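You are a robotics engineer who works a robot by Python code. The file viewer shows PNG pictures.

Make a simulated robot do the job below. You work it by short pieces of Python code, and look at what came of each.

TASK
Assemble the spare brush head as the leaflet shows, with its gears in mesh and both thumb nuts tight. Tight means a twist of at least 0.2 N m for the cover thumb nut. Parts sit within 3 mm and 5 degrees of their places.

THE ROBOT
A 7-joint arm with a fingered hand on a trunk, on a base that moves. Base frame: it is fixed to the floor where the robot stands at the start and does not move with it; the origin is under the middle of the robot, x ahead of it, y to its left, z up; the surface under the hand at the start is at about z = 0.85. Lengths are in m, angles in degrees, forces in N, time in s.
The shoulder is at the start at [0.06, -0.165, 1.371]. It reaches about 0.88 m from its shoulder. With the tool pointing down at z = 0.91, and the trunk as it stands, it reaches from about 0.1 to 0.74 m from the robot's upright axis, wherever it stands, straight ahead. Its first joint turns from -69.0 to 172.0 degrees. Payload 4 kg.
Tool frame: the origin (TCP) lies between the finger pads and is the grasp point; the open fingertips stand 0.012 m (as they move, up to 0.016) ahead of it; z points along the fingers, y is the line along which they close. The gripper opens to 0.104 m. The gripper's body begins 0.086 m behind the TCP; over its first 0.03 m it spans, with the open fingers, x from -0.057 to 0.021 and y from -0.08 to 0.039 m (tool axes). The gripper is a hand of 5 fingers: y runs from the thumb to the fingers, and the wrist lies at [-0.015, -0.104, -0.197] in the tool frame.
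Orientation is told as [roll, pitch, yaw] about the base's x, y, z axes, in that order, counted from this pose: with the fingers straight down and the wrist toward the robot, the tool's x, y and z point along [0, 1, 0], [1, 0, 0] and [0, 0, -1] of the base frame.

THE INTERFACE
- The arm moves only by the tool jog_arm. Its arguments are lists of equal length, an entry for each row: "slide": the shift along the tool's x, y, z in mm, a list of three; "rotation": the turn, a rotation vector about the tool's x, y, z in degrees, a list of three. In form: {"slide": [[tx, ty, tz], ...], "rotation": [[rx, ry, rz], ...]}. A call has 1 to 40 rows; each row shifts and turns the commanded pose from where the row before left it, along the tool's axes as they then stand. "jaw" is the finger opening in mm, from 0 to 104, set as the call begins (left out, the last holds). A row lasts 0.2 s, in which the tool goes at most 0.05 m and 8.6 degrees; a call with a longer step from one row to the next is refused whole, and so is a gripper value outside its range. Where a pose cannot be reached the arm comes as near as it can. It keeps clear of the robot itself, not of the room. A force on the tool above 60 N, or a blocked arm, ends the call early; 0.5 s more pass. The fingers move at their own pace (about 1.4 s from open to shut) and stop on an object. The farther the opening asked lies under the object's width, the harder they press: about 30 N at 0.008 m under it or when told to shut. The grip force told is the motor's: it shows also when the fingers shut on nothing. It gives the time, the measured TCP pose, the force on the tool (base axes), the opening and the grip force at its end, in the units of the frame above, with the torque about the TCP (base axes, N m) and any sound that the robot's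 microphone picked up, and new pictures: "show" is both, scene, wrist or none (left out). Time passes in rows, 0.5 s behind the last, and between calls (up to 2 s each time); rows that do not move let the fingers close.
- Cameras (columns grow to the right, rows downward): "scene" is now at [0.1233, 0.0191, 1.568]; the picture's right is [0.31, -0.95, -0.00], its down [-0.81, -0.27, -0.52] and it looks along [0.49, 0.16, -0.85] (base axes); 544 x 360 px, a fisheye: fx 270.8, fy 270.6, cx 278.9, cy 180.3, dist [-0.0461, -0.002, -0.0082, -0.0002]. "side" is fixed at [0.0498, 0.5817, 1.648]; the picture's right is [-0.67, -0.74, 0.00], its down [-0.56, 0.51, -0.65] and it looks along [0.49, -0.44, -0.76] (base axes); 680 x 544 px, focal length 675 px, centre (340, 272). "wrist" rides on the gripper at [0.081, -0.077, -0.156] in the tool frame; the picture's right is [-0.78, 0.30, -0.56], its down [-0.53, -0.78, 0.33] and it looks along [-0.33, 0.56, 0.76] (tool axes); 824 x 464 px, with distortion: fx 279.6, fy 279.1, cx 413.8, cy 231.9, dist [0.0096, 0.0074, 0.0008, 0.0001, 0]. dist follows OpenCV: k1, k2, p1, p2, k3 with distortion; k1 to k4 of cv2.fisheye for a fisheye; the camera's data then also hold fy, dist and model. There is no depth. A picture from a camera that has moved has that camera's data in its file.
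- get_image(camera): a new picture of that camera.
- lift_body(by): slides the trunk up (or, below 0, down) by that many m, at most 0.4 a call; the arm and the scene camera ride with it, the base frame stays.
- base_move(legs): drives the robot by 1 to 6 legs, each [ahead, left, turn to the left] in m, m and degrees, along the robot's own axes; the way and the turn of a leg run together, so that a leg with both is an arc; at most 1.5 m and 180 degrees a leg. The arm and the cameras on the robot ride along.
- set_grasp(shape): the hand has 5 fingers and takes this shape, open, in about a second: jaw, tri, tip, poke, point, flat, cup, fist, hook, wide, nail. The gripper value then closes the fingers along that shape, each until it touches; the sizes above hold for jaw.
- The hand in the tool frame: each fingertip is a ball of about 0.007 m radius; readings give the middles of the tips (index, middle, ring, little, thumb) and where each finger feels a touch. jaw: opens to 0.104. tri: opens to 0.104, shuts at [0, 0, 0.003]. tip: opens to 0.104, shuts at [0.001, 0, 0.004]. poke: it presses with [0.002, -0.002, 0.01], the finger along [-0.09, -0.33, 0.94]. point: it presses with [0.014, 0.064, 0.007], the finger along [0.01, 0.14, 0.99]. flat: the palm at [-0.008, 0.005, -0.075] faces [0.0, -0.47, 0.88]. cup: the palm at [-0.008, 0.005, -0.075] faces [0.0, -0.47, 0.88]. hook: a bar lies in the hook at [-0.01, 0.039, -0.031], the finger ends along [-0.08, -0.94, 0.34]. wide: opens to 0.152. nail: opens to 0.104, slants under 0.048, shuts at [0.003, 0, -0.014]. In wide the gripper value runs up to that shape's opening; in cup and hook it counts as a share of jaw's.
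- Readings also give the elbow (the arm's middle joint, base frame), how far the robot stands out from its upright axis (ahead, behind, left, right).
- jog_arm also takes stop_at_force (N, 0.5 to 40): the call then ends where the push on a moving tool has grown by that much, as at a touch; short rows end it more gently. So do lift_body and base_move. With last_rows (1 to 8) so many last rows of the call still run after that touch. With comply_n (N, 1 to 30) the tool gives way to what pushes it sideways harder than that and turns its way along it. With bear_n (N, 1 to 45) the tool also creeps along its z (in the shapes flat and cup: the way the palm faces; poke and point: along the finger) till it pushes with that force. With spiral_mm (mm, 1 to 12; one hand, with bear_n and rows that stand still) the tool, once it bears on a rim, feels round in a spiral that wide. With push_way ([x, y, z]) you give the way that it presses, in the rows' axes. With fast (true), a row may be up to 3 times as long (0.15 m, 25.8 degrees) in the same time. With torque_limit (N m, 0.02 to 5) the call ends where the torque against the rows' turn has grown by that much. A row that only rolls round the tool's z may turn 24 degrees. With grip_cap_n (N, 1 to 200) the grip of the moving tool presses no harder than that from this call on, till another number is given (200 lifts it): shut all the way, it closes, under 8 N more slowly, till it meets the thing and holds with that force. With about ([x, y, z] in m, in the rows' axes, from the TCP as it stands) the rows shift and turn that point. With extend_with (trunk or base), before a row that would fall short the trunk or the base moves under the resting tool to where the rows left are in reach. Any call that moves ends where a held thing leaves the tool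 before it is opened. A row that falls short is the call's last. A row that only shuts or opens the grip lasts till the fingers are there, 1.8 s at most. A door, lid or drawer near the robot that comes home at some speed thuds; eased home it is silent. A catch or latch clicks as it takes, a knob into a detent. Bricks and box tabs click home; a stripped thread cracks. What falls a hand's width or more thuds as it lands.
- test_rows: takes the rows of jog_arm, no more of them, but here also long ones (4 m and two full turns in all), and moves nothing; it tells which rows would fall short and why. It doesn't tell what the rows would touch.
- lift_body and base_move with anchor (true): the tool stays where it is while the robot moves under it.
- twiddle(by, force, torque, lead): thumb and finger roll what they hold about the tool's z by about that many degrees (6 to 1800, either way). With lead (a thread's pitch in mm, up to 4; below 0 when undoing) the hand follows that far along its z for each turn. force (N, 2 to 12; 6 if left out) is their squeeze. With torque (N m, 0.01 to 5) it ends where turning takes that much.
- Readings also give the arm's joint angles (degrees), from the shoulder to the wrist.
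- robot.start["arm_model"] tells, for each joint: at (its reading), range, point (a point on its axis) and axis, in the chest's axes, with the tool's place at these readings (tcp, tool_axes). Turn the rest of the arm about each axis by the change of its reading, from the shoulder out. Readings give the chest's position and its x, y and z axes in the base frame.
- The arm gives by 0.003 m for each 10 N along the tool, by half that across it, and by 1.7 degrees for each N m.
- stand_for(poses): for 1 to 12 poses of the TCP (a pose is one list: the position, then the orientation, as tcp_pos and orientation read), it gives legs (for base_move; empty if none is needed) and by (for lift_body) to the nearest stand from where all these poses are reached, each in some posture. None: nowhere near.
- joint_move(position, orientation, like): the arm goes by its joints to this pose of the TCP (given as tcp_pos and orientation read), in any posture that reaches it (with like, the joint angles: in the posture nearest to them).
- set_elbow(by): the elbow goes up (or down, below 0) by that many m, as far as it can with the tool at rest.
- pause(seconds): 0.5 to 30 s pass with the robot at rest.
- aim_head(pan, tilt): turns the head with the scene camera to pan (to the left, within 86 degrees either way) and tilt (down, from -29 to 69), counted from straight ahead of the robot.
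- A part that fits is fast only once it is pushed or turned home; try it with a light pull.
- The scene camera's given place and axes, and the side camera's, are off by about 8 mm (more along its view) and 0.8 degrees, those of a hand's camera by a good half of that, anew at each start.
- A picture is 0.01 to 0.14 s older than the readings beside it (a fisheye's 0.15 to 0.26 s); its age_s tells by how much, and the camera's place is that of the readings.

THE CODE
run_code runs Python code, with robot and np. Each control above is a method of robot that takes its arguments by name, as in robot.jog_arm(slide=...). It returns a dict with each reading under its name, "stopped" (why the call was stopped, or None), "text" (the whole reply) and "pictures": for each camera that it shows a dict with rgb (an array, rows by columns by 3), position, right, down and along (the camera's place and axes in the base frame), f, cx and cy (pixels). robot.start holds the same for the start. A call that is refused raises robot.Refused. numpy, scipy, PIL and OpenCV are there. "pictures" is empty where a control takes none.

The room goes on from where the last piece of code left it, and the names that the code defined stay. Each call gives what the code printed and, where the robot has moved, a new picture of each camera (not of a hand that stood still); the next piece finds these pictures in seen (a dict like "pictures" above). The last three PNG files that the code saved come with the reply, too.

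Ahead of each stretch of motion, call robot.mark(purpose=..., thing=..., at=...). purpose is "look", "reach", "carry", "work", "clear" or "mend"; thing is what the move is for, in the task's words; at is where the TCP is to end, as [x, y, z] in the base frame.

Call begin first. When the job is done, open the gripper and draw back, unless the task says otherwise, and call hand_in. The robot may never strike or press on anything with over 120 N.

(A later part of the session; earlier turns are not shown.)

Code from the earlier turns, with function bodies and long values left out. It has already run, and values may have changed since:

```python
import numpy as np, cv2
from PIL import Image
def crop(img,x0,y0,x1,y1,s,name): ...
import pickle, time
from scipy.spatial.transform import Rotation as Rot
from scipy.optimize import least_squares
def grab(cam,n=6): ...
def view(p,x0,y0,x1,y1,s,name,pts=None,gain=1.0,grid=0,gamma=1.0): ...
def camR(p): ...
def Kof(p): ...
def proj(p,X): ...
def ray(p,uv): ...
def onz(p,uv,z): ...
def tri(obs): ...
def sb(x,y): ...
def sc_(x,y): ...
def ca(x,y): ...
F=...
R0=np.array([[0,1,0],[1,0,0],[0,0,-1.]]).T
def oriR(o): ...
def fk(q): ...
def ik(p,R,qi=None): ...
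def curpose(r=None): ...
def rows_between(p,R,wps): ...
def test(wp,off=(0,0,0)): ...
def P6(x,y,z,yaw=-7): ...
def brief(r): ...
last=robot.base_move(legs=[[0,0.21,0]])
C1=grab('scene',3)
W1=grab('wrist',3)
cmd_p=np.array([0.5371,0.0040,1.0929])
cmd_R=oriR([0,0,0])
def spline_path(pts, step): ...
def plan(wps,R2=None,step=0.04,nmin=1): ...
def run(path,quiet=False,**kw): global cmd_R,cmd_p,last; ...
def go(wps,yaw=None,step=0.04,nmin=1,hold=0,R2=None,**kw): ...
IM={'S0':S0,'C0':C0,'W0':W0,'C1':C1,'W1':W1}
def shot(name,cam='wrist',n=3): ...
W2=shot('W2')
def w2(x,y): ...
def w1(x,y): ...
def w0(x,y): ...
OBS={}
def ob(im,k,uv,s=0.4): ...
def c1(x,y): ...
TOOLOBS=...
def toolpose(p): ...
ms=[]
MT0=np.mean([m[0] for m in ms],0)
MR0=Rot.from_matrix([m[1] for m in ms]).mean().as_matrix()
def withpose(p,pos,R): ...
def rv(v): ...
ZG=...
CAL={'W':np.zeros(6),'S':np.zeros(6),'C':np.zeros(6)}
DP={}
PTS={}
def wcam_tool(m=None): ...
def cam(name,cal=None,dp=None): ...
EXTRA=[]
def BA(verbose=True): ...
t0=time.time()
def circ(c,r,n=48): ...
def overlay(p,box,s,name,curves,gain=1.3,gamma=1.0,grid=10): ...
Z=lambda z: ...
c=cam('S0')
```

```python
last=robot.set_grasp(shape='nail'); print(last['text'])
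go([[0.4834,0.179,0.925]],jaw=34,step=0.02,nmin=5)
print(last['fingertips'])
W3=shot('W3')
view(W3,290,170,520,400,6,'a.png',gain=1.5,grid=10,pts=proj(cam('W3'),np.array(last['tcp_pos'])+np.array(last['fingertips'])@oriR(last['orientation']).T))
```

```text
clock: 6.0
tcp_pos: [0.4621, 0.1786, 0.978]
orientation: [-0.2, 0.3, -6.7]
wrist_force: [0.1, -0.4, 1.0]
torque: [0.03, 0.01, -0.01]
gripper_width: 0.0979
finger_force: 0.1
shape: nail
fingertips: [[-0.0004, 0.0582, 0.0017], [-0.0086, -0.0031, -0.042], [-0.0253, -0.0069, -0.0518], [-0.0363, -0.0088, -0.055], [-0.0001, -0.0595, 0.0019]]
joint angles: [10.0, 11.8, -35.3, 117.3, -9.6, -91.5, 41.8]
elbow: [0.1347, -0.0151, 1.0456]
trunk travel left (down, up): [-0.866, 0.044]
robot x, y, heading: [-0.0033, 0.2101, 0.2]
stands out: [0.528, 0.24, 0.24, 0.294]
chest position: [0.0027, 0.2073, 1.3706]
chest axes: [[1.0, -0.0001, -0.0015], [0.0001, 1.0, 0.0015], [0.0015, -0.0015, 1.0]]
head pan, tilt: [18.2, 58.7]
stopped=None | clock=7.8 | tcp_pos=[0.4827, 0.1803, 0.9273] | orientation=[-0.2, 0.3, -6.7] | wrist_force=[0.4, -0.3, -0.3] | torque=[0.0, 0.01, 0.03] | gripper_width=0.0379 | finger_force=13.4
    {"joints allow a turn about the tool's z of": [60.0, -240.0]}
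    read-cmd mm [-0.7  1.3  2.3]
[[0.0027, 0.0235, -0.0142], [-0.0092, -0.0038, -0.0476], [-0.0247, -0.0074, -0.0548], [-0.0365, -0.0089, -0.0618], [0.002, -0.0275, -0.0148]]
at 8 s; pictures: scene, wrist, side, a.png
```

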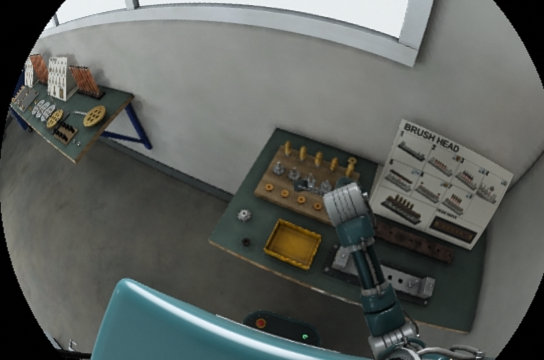

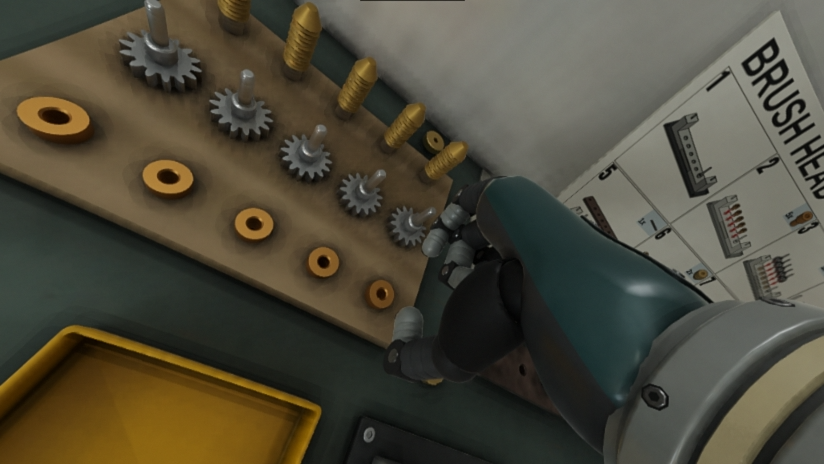

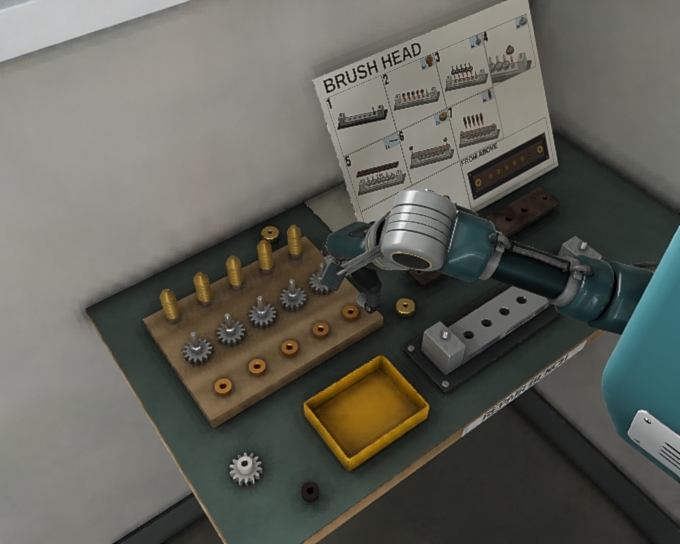

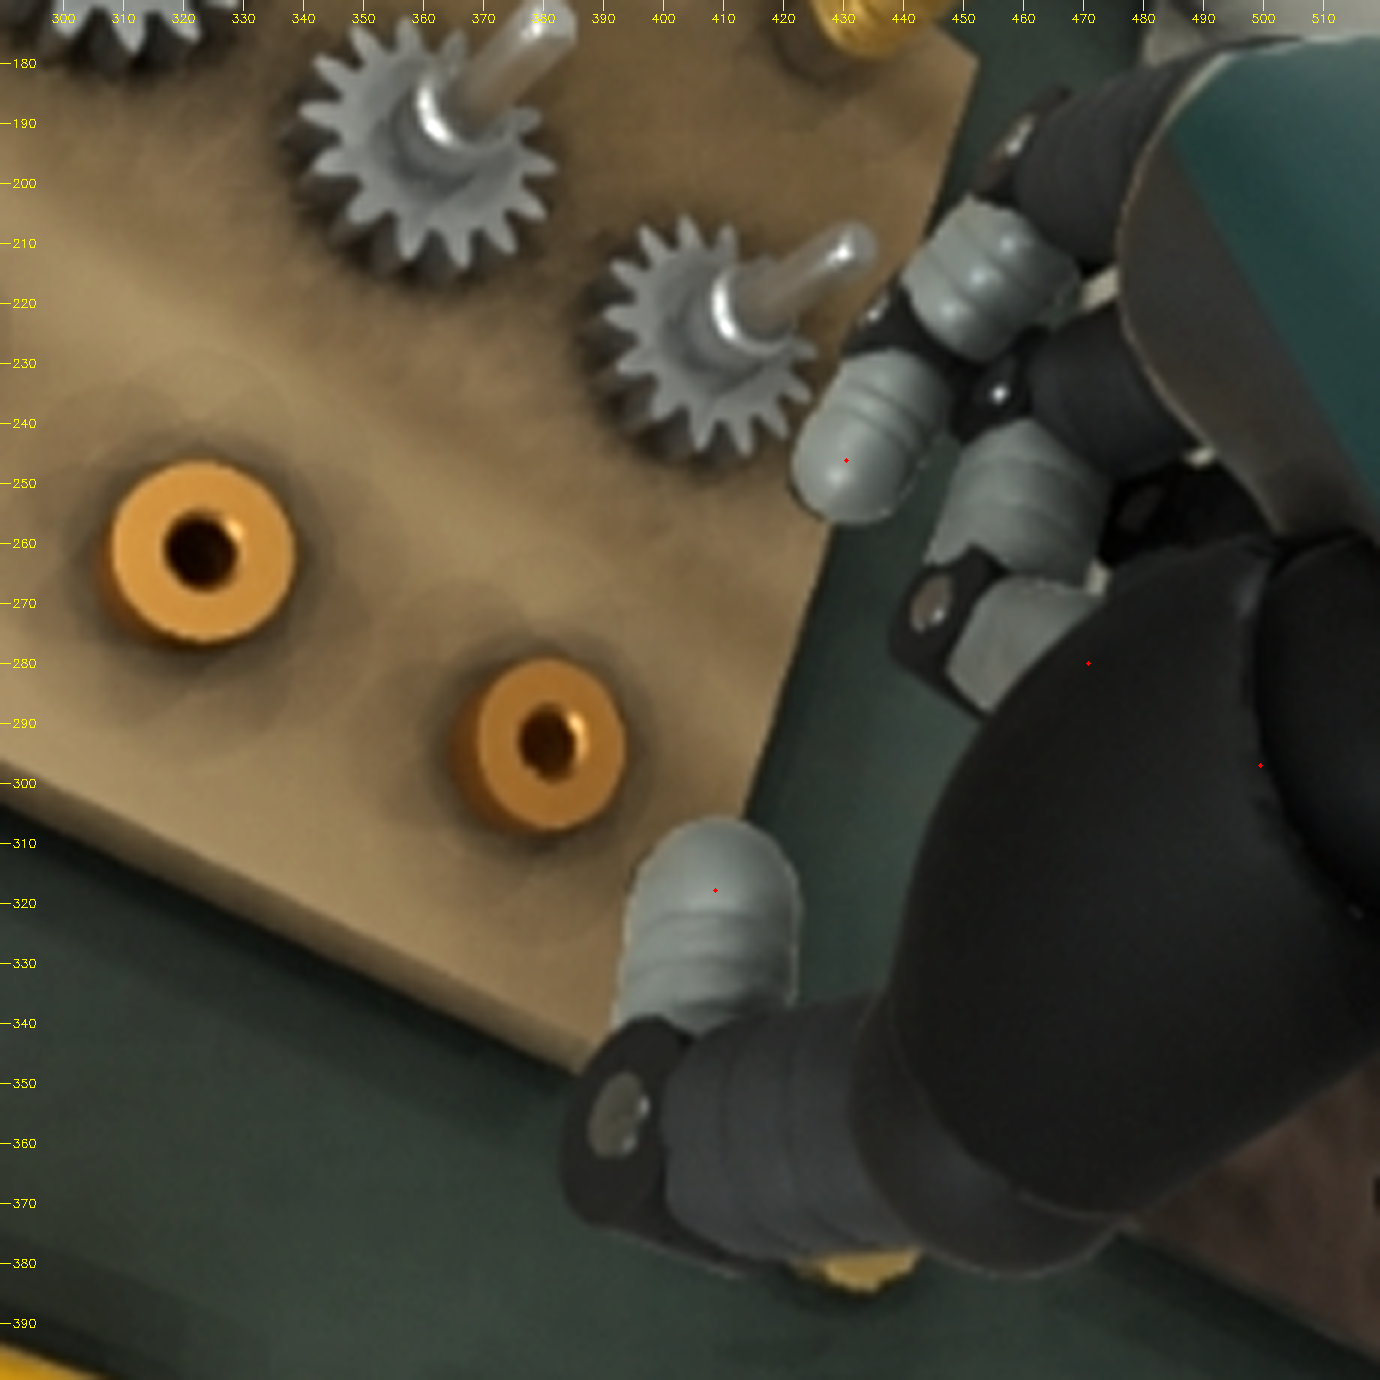

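```python
def bil(img,uv):
    uv=np.asarray(uv,np.float32); sh=uv.shape[:-1]
    o=cv2.remap(img,uv[...,0].reshape(1,-1),uv[...,1].reshape(1,-1),cv2.INTER_CUBIC,borderMode=cv2.BORDER_REPLICATE)
    return o.reshape(sh+img.shape[2:])
def fitcirc(p,c,r,chan='lum',sign=-1,win=0.002,fixr=False,arc=None,it=2,n=64,ret=False,minfrac=0.3):
    # horizontal circle at height c[2]; finds the edge along radii; sign -1: value falls outward
    img=p['f32'] if 'f32' in p else p['rgb'].astype(np.float32)
    g={'lum':img.mean(2),'R':img[...,0],'RB':img[...,0]-img[...,2],'B':img[...,2],'G':img[...,1]}[chan].astype(np.float32)
    c=np.array(c,float); a=np.linspace(0,2*np.pi,n,endpoint=False) if arc is None else np.radians(np.concatenate([np.arange(x,y,360/n) for x,y in arc]))
    for k in range(it):
        rs=r+np.linspace(-win,win,41)
        X=c+np.stack([np.outer(np.cos(a),rs),np.outer(np.sin(a),rs),np.zeros((len(a),41))],-1)
        uv=proj(p,X.reshape(-1,3)).reshape(len(a),41,2); v=bil(g,uv)
        d=sign*np.gradient(cv2.GaussianBlur(v,(9,1),2.0),axis=1); j=np.argmax(d[:,2:-2],1)+2; m=d[np.arange(len(a)),j]
        ok=(m>minfrac*np.percentile(m,80))&(j>2)&(j<38)&(uv[:,20,0]>1)&(uv[:,20,0]<img.shape[1]-2)&(uv[:,20,1]>1)&(uv[:,20,1]<img.shape[0]-2)
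        if ok.sum()<6: return None
        ii=np.arange(len(a)); den=d[ii,j-1]-2*m+d[ii,j+1]; off=np.where(np.abs(den)>1e-9,0.5*(d[ii,j-1]-d[ii,j+1])/np.where(np.abs(den)>1e-9,den,1),0)
        rr=rs[j]+np.clip(off,-1,1)*(rs[1]-rs[0]); E=(c[:2]+np.c_[np.cos(a),np.sin(a)]*rr[:,None])[ok]
        f=lambda x:(np.linalg.norm(E-x[:2],axis=1)-(r if fixr else x[2]))*1000
        s=least_squares(f,np.r_[c[:2],r],loss='cauchy',f_scale=0.15,x_scale=1e-3)
        c[:2]=s.x[:2]; r=r if fixr else s.x[2]; win=max(win*0.7,0.001)
    return c,r,float(np.median(np.abs(s.fun))),int(ok.sum())
for im in('W1','W2','W3','S0'):
    p=cam(im)
    for k in ZG[0]:
        uv=proj(p,PTS[k])[0]
        if not(25<uv[0]<800): continue
        o=fitcirc(p,PTS[k],0.011,'R',-1,win=0.003,it=3)
        print(im,k,np.round((o[0]-PTS[k])*1000,2),round(o[1]*1000,2),round(o[2],2),o[3])
        ob(im,k,proj(p,o[0])[0],0.2)
ob('W3','boardBR',(290+979/6-.5,170+62/6-.5),.5); ob('W3','g5',(290+856/6-.5,170+243/6-.5),.7)
ct=withpose(IM['W0'],*wcam_tool())
def ontoolx(uv,x):
    d=ray(ct,uv)[0]; return ct['position']+d*(x-ct['position'][0])/d[0]
for nm,uv,x in[('DIP screw',(435,221.5),0.010),('PIP screw',(459,193),0.011),('PIP outer',(462,184),0.004),('mid phal outer',(444,206),0.004),('thumb IP',(392,355),0.011),('thumb outer',(386,371),0.006)]: print(nm,np.round(ontoolx(uv,x)*1000))
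view(W3,200,0,480,260,5,'a.png',gain=1.5,grid=10)
```

```text
W1 b4 [ 0.25 -0.35  0.  ] 11.05 0.06 64
W1 b5 [ 0.24 -0.16  0.  ] 11.07 0.08 64
W2 b1 [ 0.17 -0.27  0.  ] 11.02 0.05 64
W2 b2 [ 0.16 -0.23  0.  ] 11.05 0.05 64
W2 b3 [ 0.15 -0.29  0.  ] 11.01 0.07 64
W2 b4 [ 0.15 -0.51  0.  ] 11.05 0.12 64
W2 b5 [ 0.09 -0.47  0.  ] 10.97 0.09 64
W3 b1 [ 0.3  -0.51  0.  ] 11.07 0.04 64
W3 b2 [ 0.2  -0.75  0.  ] 11.1 0.04 64
W3 b3 [ 0.12 -1.14  0.  ] 11.11 0.05 64
W3 b4 [ 0.13 -1.68  0.  ] 11.11 0.05 64
W3 b5 [-0.08 -1.88  0.  ] 11.07 0.08 64
S0 b1 [ 0.02 -0.04  0.  ] 11.08 0.12 64
S0 b2 [0.01 0.   0.  ] 11.13 0.11 64
S0 b3 [ 0.07 -0.04  0.  ] 11.07 0.12 64
S0 b4 [ 0.2  -0.25  0.  ] 11.08 0.15 64
S0 b5 [ 0.13 -0.05  0.  ] 11.11 0.15 64
DIP screw [ 10.  36. -23.]
PIP screw [ 11.  50. -43.]
PIP outer [  4.  72. -32.]
mid phal outer [  4.  58. -17.]
thumb IP [ 11. -52. -26.]
thumb outer [  6. -58. -16.]
at 8 s; pictures: a.png
```

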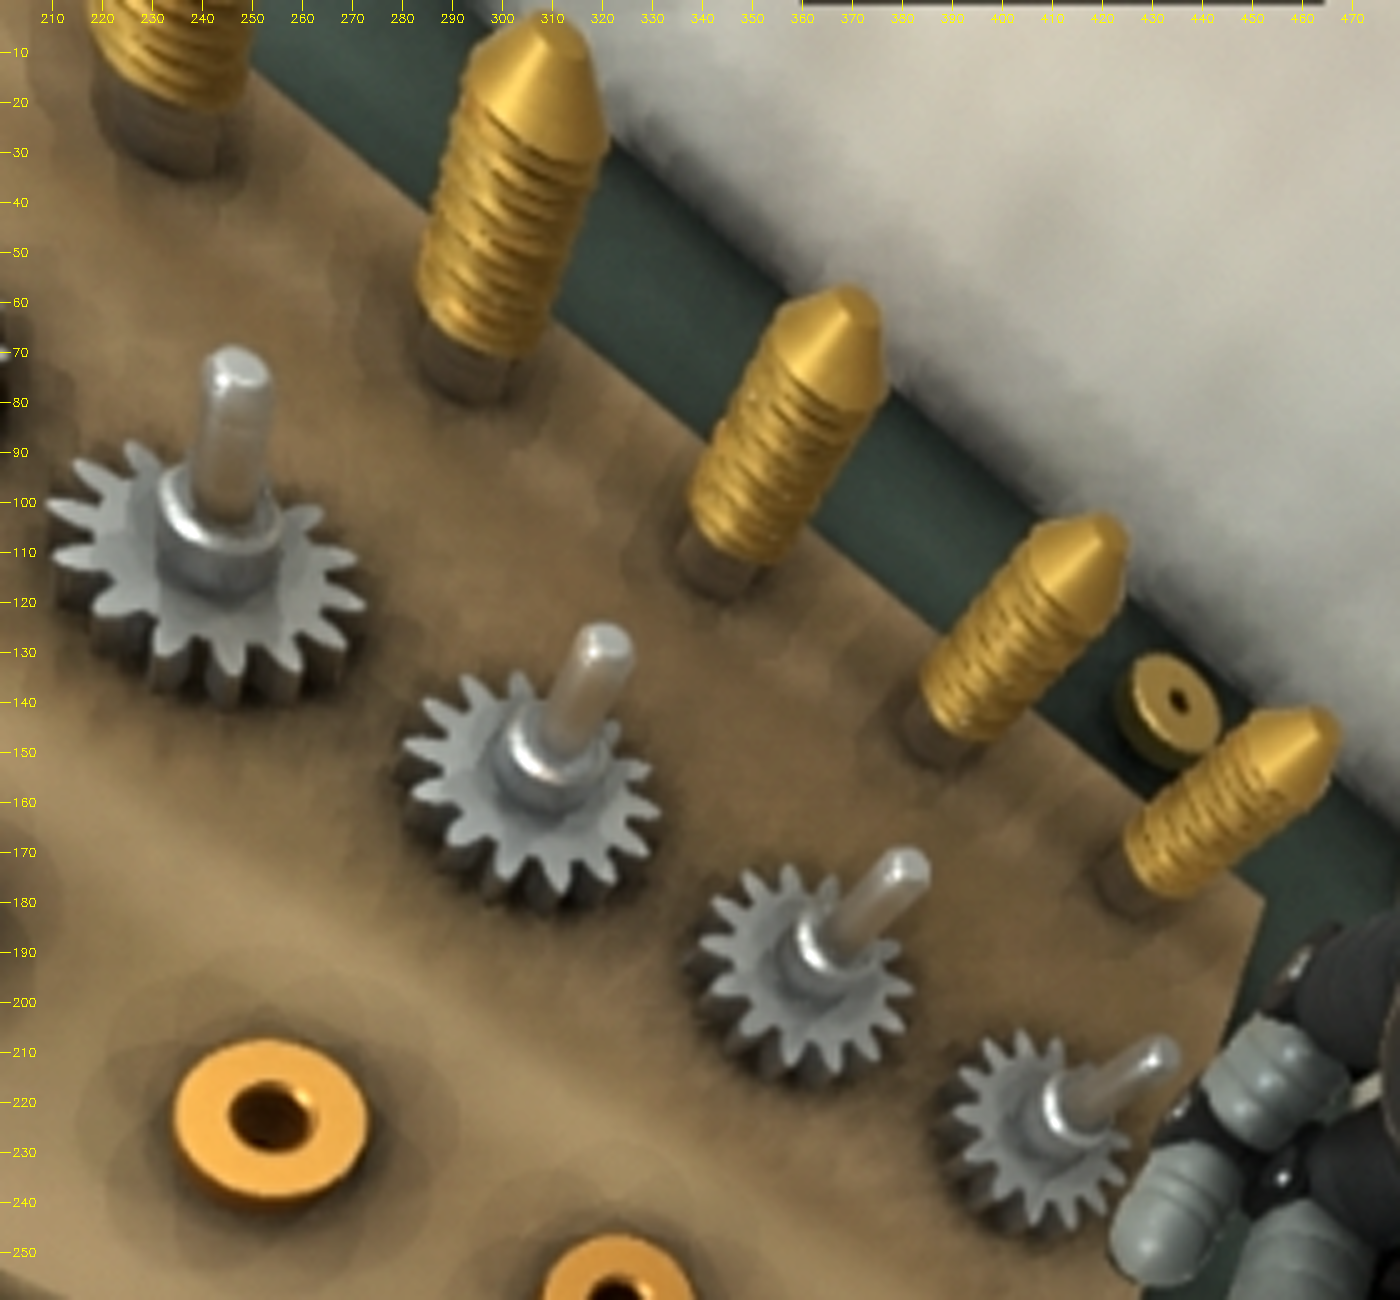

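```python
def w3(x,y): return (200+x/5-.5,y/5-.5)
for k,v in {'g2':(239,367),'g3':(606,641),'g4':(909,866),'nutB':(1178,700)}.items(): ob('W3',k,w3(*v),0.6)
ob('W3','scr0',(369,434.5),.7)
s=BA()
for k in sorted(PTS): print(k,np.round(PTS[k]*1000,1),end='; ')
def truepose(name):
    t,R=toolpose(IM[name]); d=DP.get(name,np.zeros(6)); return t+d[3:],rv(d[:3])@R
def ori(R): return Rot.from_matrix(R@R0.T).as_euler('xyz',degrees=True)
for n in('W2','W3'):
    t,R=truepose(n); print('\n',n,(t-IM[n]['cmd'][0])*1000,ori(R),R.T@(PTS['b5']-t)*1000)
r=robot.pause(seconds=0.5) if False else None
```

```text
rms 0.38296631840008255
W [ 0.23 -0.25  0.31] [-0.2  1.  -0.7]
S [-0.11  0.33 -0.09] [-0.7  0.7  2.4]
C [-0.94 -0.05  0.18] [ 1.8 -0.5 -9.6]
C0 [ 0.01 -0.    0.01] [-0.1 -0.   0.1]
C1 [-0.   -0.03 -0.  ] [ 0. -0. -0.]
W0 [-0.11  0.02 -0.08] [-0.3 -1.3  0.1]
W1 [ 0.05 -0.01  0.06] [0.2 1.3 1.2]
W2 [-0.01  0.03 -0.01] [-0.3 -0.5 -0.4]
W3 [ 0.02 -0.02  0.03] [ 0.4  0.6 -0.9]
b1 [504.8 386.3 881.5]; b2 [499.4 334.6 881.6]; b3 [493.9 283.  881.6]; b4 [488.5 231.3 881.6]; b5 [483.1 179.5 881.6]; boardBR [648.  126.  872.7]; br1 [644.7 370.8 940.8]; br5 [621.9 165.6 940.8]; c0 [474.3  46.6 875.1]; c1 [469.2  -2.8 875. ]; c2 [465.8 -37.7 875.1]; c3 [462.1 -72.5 875.1]; c4 [ 458.3 -107.1  875.1]; c5 [ 455.  -141.8  875.1]; c6 [ 451.  -176.8  875.1]; c7 [ 446.  -226.1  875. ]; g1 [574.3 379.1 919.5]; g2 [568.7 327.6 919.5]; g3 [563.2 276.2 919.5]; g4 [557.8 224.6 919.5]; g5 [552.5 172.8 919.5]; h1 [347.3  79.9 872.9]; h2 [343.7  45.1 872.9]; h3 [339.9  10.2 872.9]; h4 [336.3 -24.6 872.9]; h5 [332.6 -59.2 872.9]; leafBL [535.7  84.3 854.4]; leafBR [ 492.3 -335.   854.1]; leafTL [ 684.    67.2 1116.3]; nutA [446.4 104.3 866.3]; nutB [698.  158.8 866.3]; pin [403.7 428.1 871.8]; scr0 [390.5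 149.3 860.3]; scr1 [319.2 156.7 860.3]; scr2 [ 286.  -163.1  860.3]; studL [352.4 129.4 918.6]; studR [ 323.5 -142.1  918.6]; 
 W2 [-0.1176  0.9604  2.5399] [-0.2112  0.3266 -6.7088] [ 4.3397 21.4089 95.8472]

 W3 [-0.3313  1.8939  1.3971] [-0.1818  0.2841 -6.6649] [-1.26    0.3848 44.8431]
at 8 s; pictures: none, as the robot has not moved
```

```python
t,R=truepose('W3')
d=R@np.array([-1.26-2.5,0.38+1.5,0])/1000
tgt=cmd_p+d+[0,0,-0.054]
go([cmd_p+d+[0,0,-0.02],tgt],yaw=-6.5,step=0.02)
print(last['fingertips'])
W4=shot('W4')
def locate(name,keys,r=0.011,chan='R',win=0.003,sig=0.2):
    p=cam(name)
    for k in keys:
        uv=proj(p,PTS[k])[0]
        if not(20<uv[0]<800 and 15<uv[1]<450): continue
        o=fitcirc(p,PTS[k],r,chan,-1,win=win,it=3)
        if o is None: continue
        print(name,k,np.round((o[0]-PTS[k])*1000,2),round(o[1]*1000,2),round(o[2],2),o[3])
        if o[2]<0.25 and abs(o[1]-r)<0.0006: ob(name,k,proj(p,o[0])[0],sig)
locate('W4',ZG[0])
view(W4,340,170,520,400,6,'a.png',gain=1.5,grid=10,pts=proj(ct,last['fingertips']))
```

```text
stopped=None | clock=9.0 | tcp_pos=[0.4838, 0.1779, 0.8726] | orientation=[-0.2, 0.4, -6.7] | wrist_force=[-0.7, -0.2, -0.2] | torque=[-0.01, 0.03, 0.0] | gripper_width=0.0341 | finger_force=0.0
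    {"joints allow a turn about the tool's z of": [60.0, -230.0]}
    read-cmd mm [-1.   2.9  1.6]
[[0.0027, 0.0235, -0.0142], [-0.0092, -0.0038, -0.0476], [-0.0247, -0.0074, -0.0548], [-0.0372, -0.0087, -0.0615], [0.0016, -0.0252, -0.0157]]
W4 b2 [-0.06  1.06  0.  ] 11.01 0.03 64
W4 b3 [-0.09  0.95  0.  ] 11.05 0.04 64
W4 b4 [-0.15  0.9   0.  ] 11.02 0.04 64
W4 b5 [-0.19  0.82  0.  ] 11.02 0.07 64
at 9 s; pictures: scene, wrist, side, a.png
```

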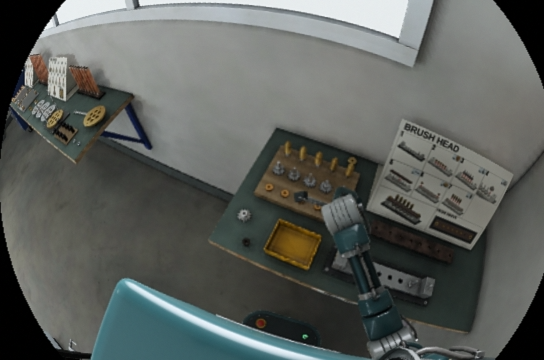

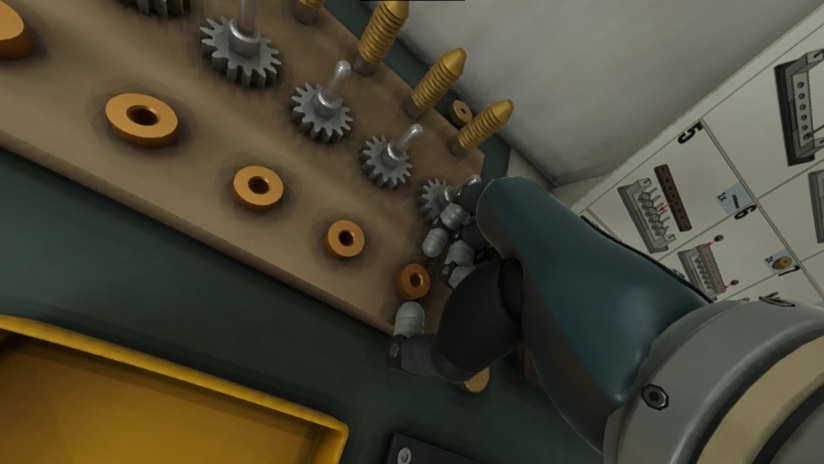

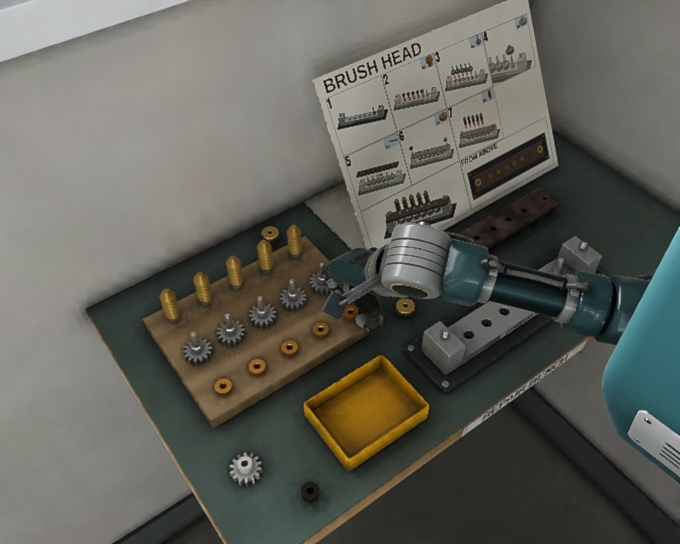

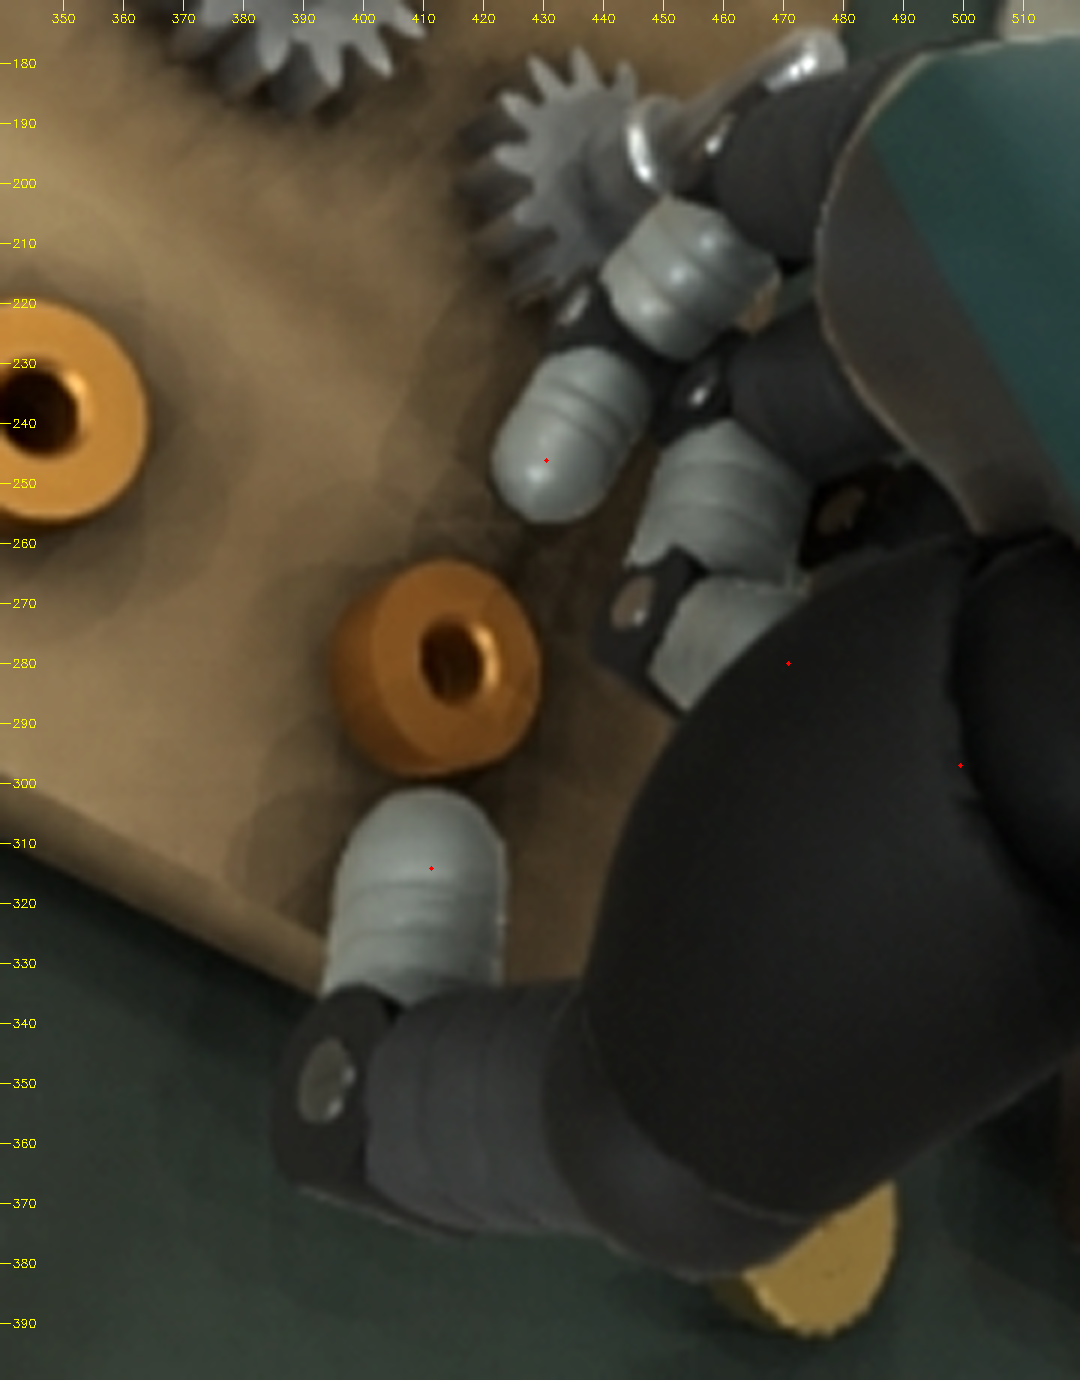

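```python
def pose_update(name,verbose=True,st_=0.001,sr=0.15):
    ks=[k for (i,k) in OBS if i==name and k in PTS]
    X=np.array([PTS[k] for k in ks]); U=np.array([OBS[(name,k)][0] for k in ks]); S=np.array([OBS[(name,k)][1] for k in ks])
    def f(d): return np.r_[((proj(cam(name,dp={name:d}),X)-U)/S[:,None]).ravel(),d[:3]/np.radians(sr),d[3:]/st_]
    s=least_squares(f,DP.get(name,np.zeros(6)),x_scale=1e-3,loss='soft_l1',f_scale=1.5); DP[name]=s.x
    t,R=truepose(name)
    if verbose: print(name,'dp',np.round(np.degrees(s.x[:3]),2),np.round(s.x[3:]*1000,1),'res',np.round(np.abs(proj(cam(name),X)-U).max(),2),'true',np.round(t*1000,1),np.round(ori(R),2),'true-cmd',np.round((t-IM[name]['cmd'][0])*1000,1))
    return t,R
def intool(name,X):
    t,R=truepose(name); return (np.array(X)-t)@R*1000
pose_update('W4'); print(intool('W4',PTS['b5']))
```

```text
W4 dp [-0.03  0.    0.02] [ 0.3 -0.9 -0.2] res 0.03 true [484.1 177.  872.4] [-0.23  0.4  -6.68] true-cmd [-0.8  1.9  1.4]
[ 2.3507 -1.3426 -9.138 ]
at 9 s; pictures: none, as the robot has not moved
```

```python
def stay(n,**kw): return run([(cmd_p.copy(),cmd_R.copy())]*n,**kw)
pre=np.array(last['tcp_pos'])
r=go([cmd_p+[0,0,-0.004]],hold=3,bear_n=3)
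print(r['text'])
r=stay(3,jaw=0,grip_cap_n=8,bear_n=3)
print(r['text'])
W5=shot('W5')
locate('W5',ZG[0][:4]); pose_update('W5')
view(W5,340,170,520,400,6,'a.png',gain=1.5,grid=10,pts=proj(ct,last['fingertips']))
```

```text
stopped=None | clock=10.2 | tcp_pos=[0.4833, 0.1781, 0.8644] | orientation=[-0.2, 0.2, -6.7] | wrist_force=[-0.6, 0.0, 2.8] | torque=[0.05, -0.02, 0.03] | gripper_width=0.0345 | finger_force=0.1
    {'mean force': [0.25, 0.27, 0.72], 'touch': [[0.0055, 0.0201, -0.0064], None, None, None, [0.0017, -0.0252, -0.007]], "joints allow a turn about the tool's z of": [50.0, -230.0]}
    read-cmd mm [-1.5  3.1 -2.6]
clock: 10.2
tcp_pos: [0.4833, 0.1781, 0.8644]
orientation: [-0.2, 0.2, -6.7]
wrist_force: [-0.6, 0.0, 2.8]
mean force: [0.25, 0.27, 0.72]
torque: [0.05, -0.02, 0.03]
gripper_width: 0.0345
finger_force: 0.1
shape: nail
fingertips: [[0.0027, 0.0235, -0.0142], [-0.0092, -0.0038, -0.0476], [-0.0247, -0.0074, -0.0548], [-0.0372, -0.0087, -0.0615], [0.0016, -0.0252, -0.0157]]
touch: [[0.0055, 0.0201, -0.0064], -, -, -, [0.0017, -0.0252, -0.007]]
joint angles: [7.2, 11.3, -35.7, 98.4, -12.6, -71.0, 46.3]
elbow: [0.1206, -0.0108, 1.04]
joints allow a turn about the tool's z of: [50.0, -230.0]
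trunk travel left (down, up): [-0.866, 0.044]
robot x, y, heading: [-0.0033, 0.2101, 0.2]
stands out: [0.55, 0.24, 0.24, 0.291]
chest position: [0.0024, 0.2074, 1.3707]
chest axes: [[1.0, -0.0001, -0.0013], [0.0001, 1.0, 0.0014], [0.0013, -0.0014, 1.0]]
head pan, tilt: [18.2, 58.7]
stopped=None | clock=11.3 | tcp_pos=[0.4846, 0.1772, 0.8659] | orientation=[-0.1, 0.0, -6.7] | wrist_force=[1.2, 0.2, 2.5] | torque=[0.04, -0.01, -0.01] | gripper_width=0.0174 | finger_force=7.3
    {'mean force': [1.1, -0.09, 2.95], 'touch': [[0.0047, 0.0106, -0.0089], None, None, None, [0.0008, -0.0121, -0.015]], "joints allow a turn about the tool's z of": [50.0, -230.0]}
    read-cmd mm [-0.2  2.2 -1.1]
clock: 11.3
tcp_pos: [0.4846, 0.1772, 0.8659]
orientation: [-0.1, 0.0, -6.7]
wrist_force: [1.2, 0.2, 2.5]
mean force: [1.1, -0.09, 2.95]
torque: [0.04, -0.01, -0.01]
gripper_width: 0.0174
finger_force: 7.3
shape: nail
fingertips: [[0.0025, 0.014, -0.0131], [-0.0092, -0.0038, -0.0476], [-0.0247, -0.0074, -0.0548], [-0.0372, -0.0087, -0.0615], [0.0015, -0.0185, -0.0148]]
touch: [[0.0047, 0.0106, -0.0089], -, -, -, [0.0008, -0.0121, -0.015]]
joint angles: [7.3, 11.3, -35.7, 98.5, -12.6, -71.0, 46.3]
elbow: [0.1206, -0.0108, 1.04]
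joints allow a turn about the tool's z of: [50.0, -230.0]
trunk travel left (down, up): [-0.866, 0.044]
robot x, y, heading: [-0.0033, 0.2101, 0.2]
stands out: [0.543, 0.24, 0.24, 0.291]
chest position: [0.0025, 0.2073, 1.3706]
chest axes: [[1.0, -0.0001, -0.0014], [0.0001, 1.0, 0.0015], [0.0014, -0.0015, 1.0]]
head pan, tilt: [18.2, 58.7]
W5 b2 [-0.23  0.25  0.  ] 11.04 0.03 64
W5 b3 [-0.21  0.07  0.  ] 11.05 0.03 64
W5 b4 [-0.23 -0.05  0.  ] 11.03 0.04 64
W5 dp [-0.03  0.   -0.03] [ 0.4 -0.  -0.3] res 0.05 true [485.  177.2 865.6] [-0.13  0.   -6.73] true-cmd [ 0.1  2.1 -1.4]
at 11 s; pictures: scene, wrist, side, a.png
```

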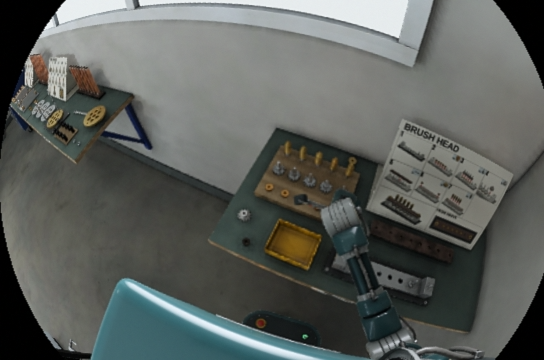

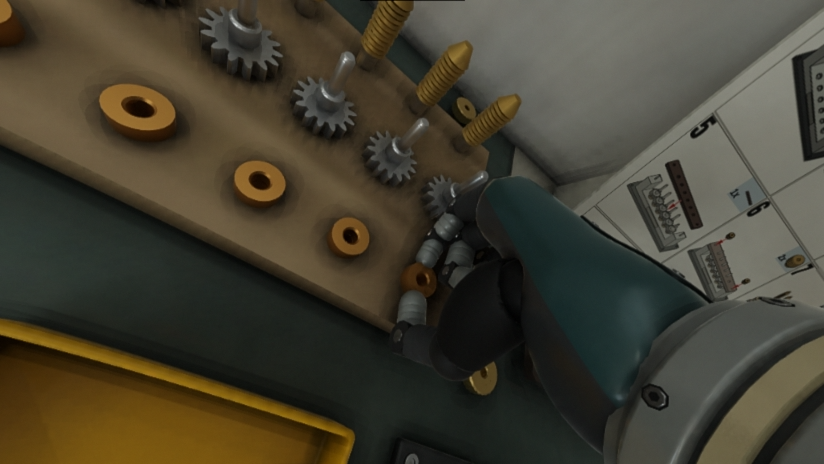

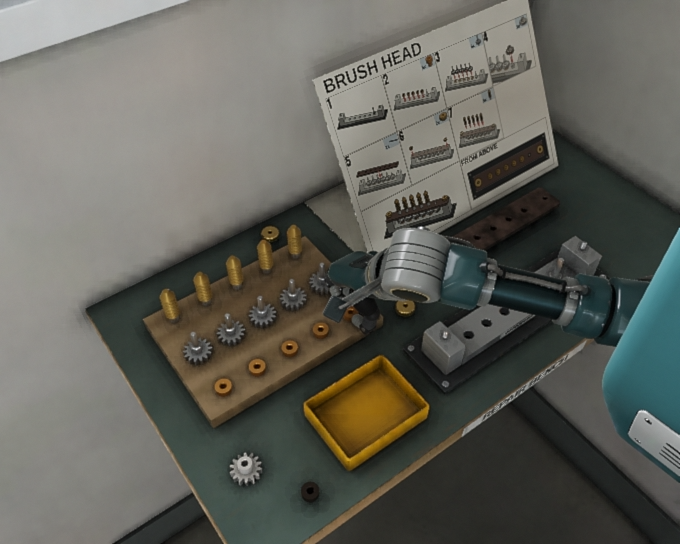

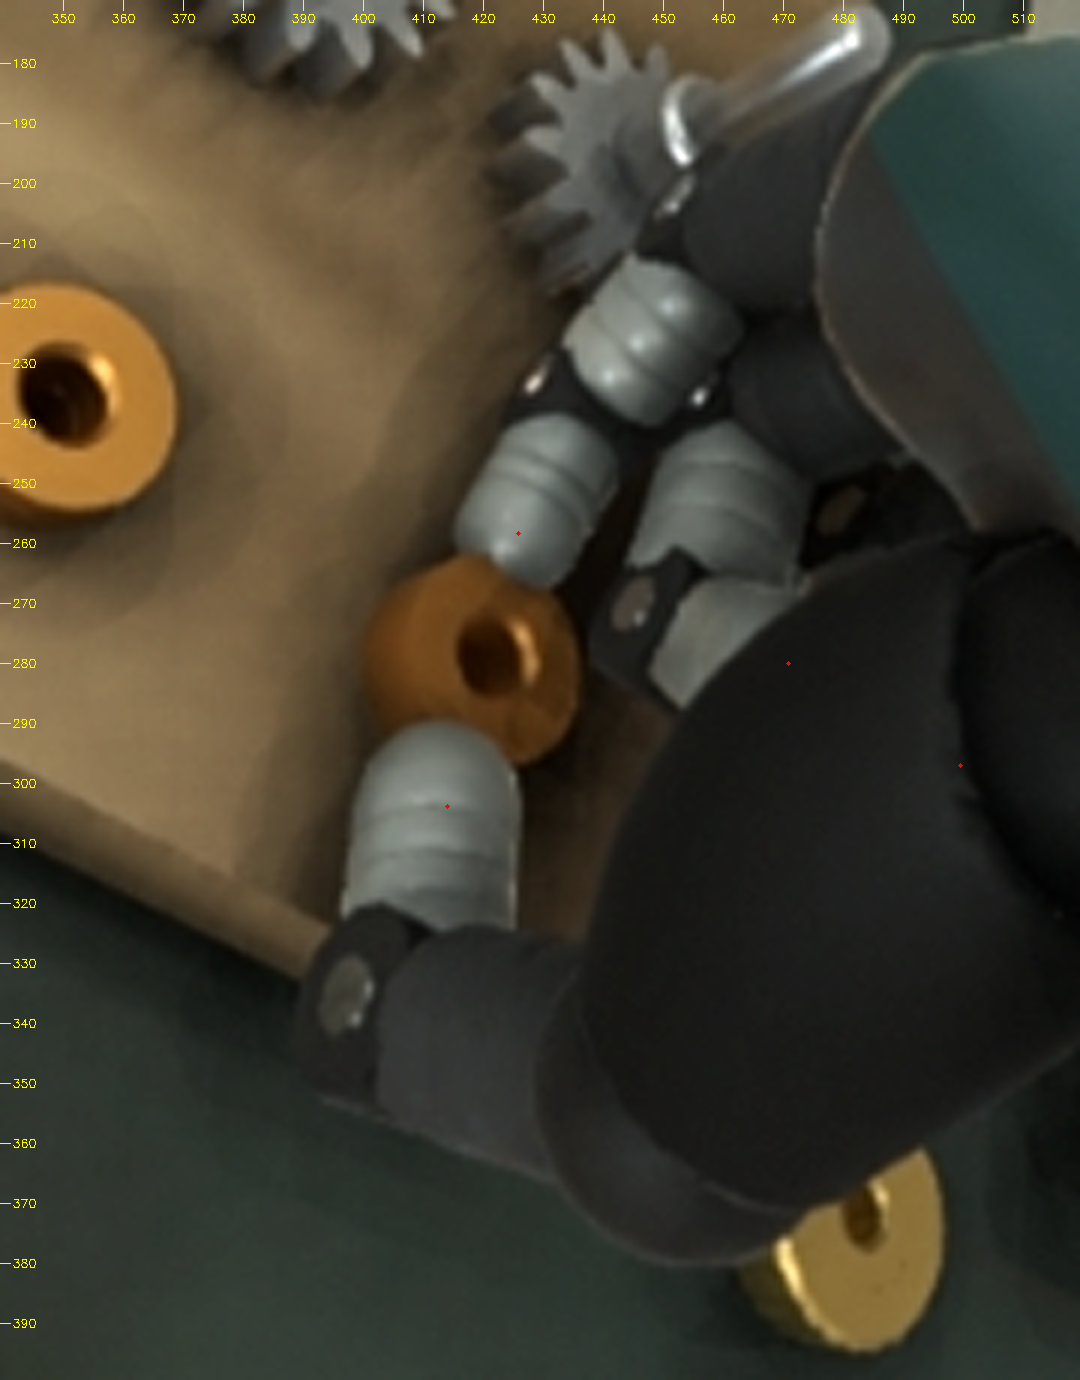

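```python
cmd_p[2]=0.8656-0.0014-0.0009
robot.mark(purpose='carry',thing='bushing',at=[0.3473,0.078,0.866])
path=[(cmd_p+[0,0,0.008*i],cmd_R) for i in (1,2,3)]
keep=cmd_p.copy(); cmd_p=path[-1][0].copy()
path+=plan([cmd_p+[0,0,0.05],[0.36,0.085,0.945],[0.349,0.0755,0.925]],step=0.04); cmd_p=keep
r=run(path); print(r['fingertips'],r.get('touch'))
W6=shot('W6')
view(W6,250,170,560,464,4,'a.png',gain=1.5,grid=10,pts=proj(cam('W6'),[PTS[k] for k in ZG[1]]))
```

```text
stopped=None | clock=14.1 | tcp_pos=[0.3477, 0.0784, 0.9265] | orientation=[0.1, 0.1, -6.6] | wrist_force=[0.0, 0.2, -0.3] | torque=[0.01, 0.0, -0.01] | gripper_width=0.0152 | finger_force=7.4
    {'touch': [[0.0011, 0.0097, -0.0108], None, None, None, [0.001, -0.0111, -0.0132]], "joints allow a turn about the tool's z of": [80.0, -300.0]}
    read-cmd mm [-1.3  2.9  1.5]
[[0.0031, 0.0144, -0.0128], [-0.0091, -0.002, -0.0591], [-0.025, -0.0051, -0.0646], [-0.037, -0.0053, -0.0705], [0.0027, -0.0171, -0.0153]] [[0.0011, 0.0097, -0.0108], None, None, None, [0.001, -0.0111, -0.0132]]
at 14 s; pictures: scene, wrist, side, a.png
```

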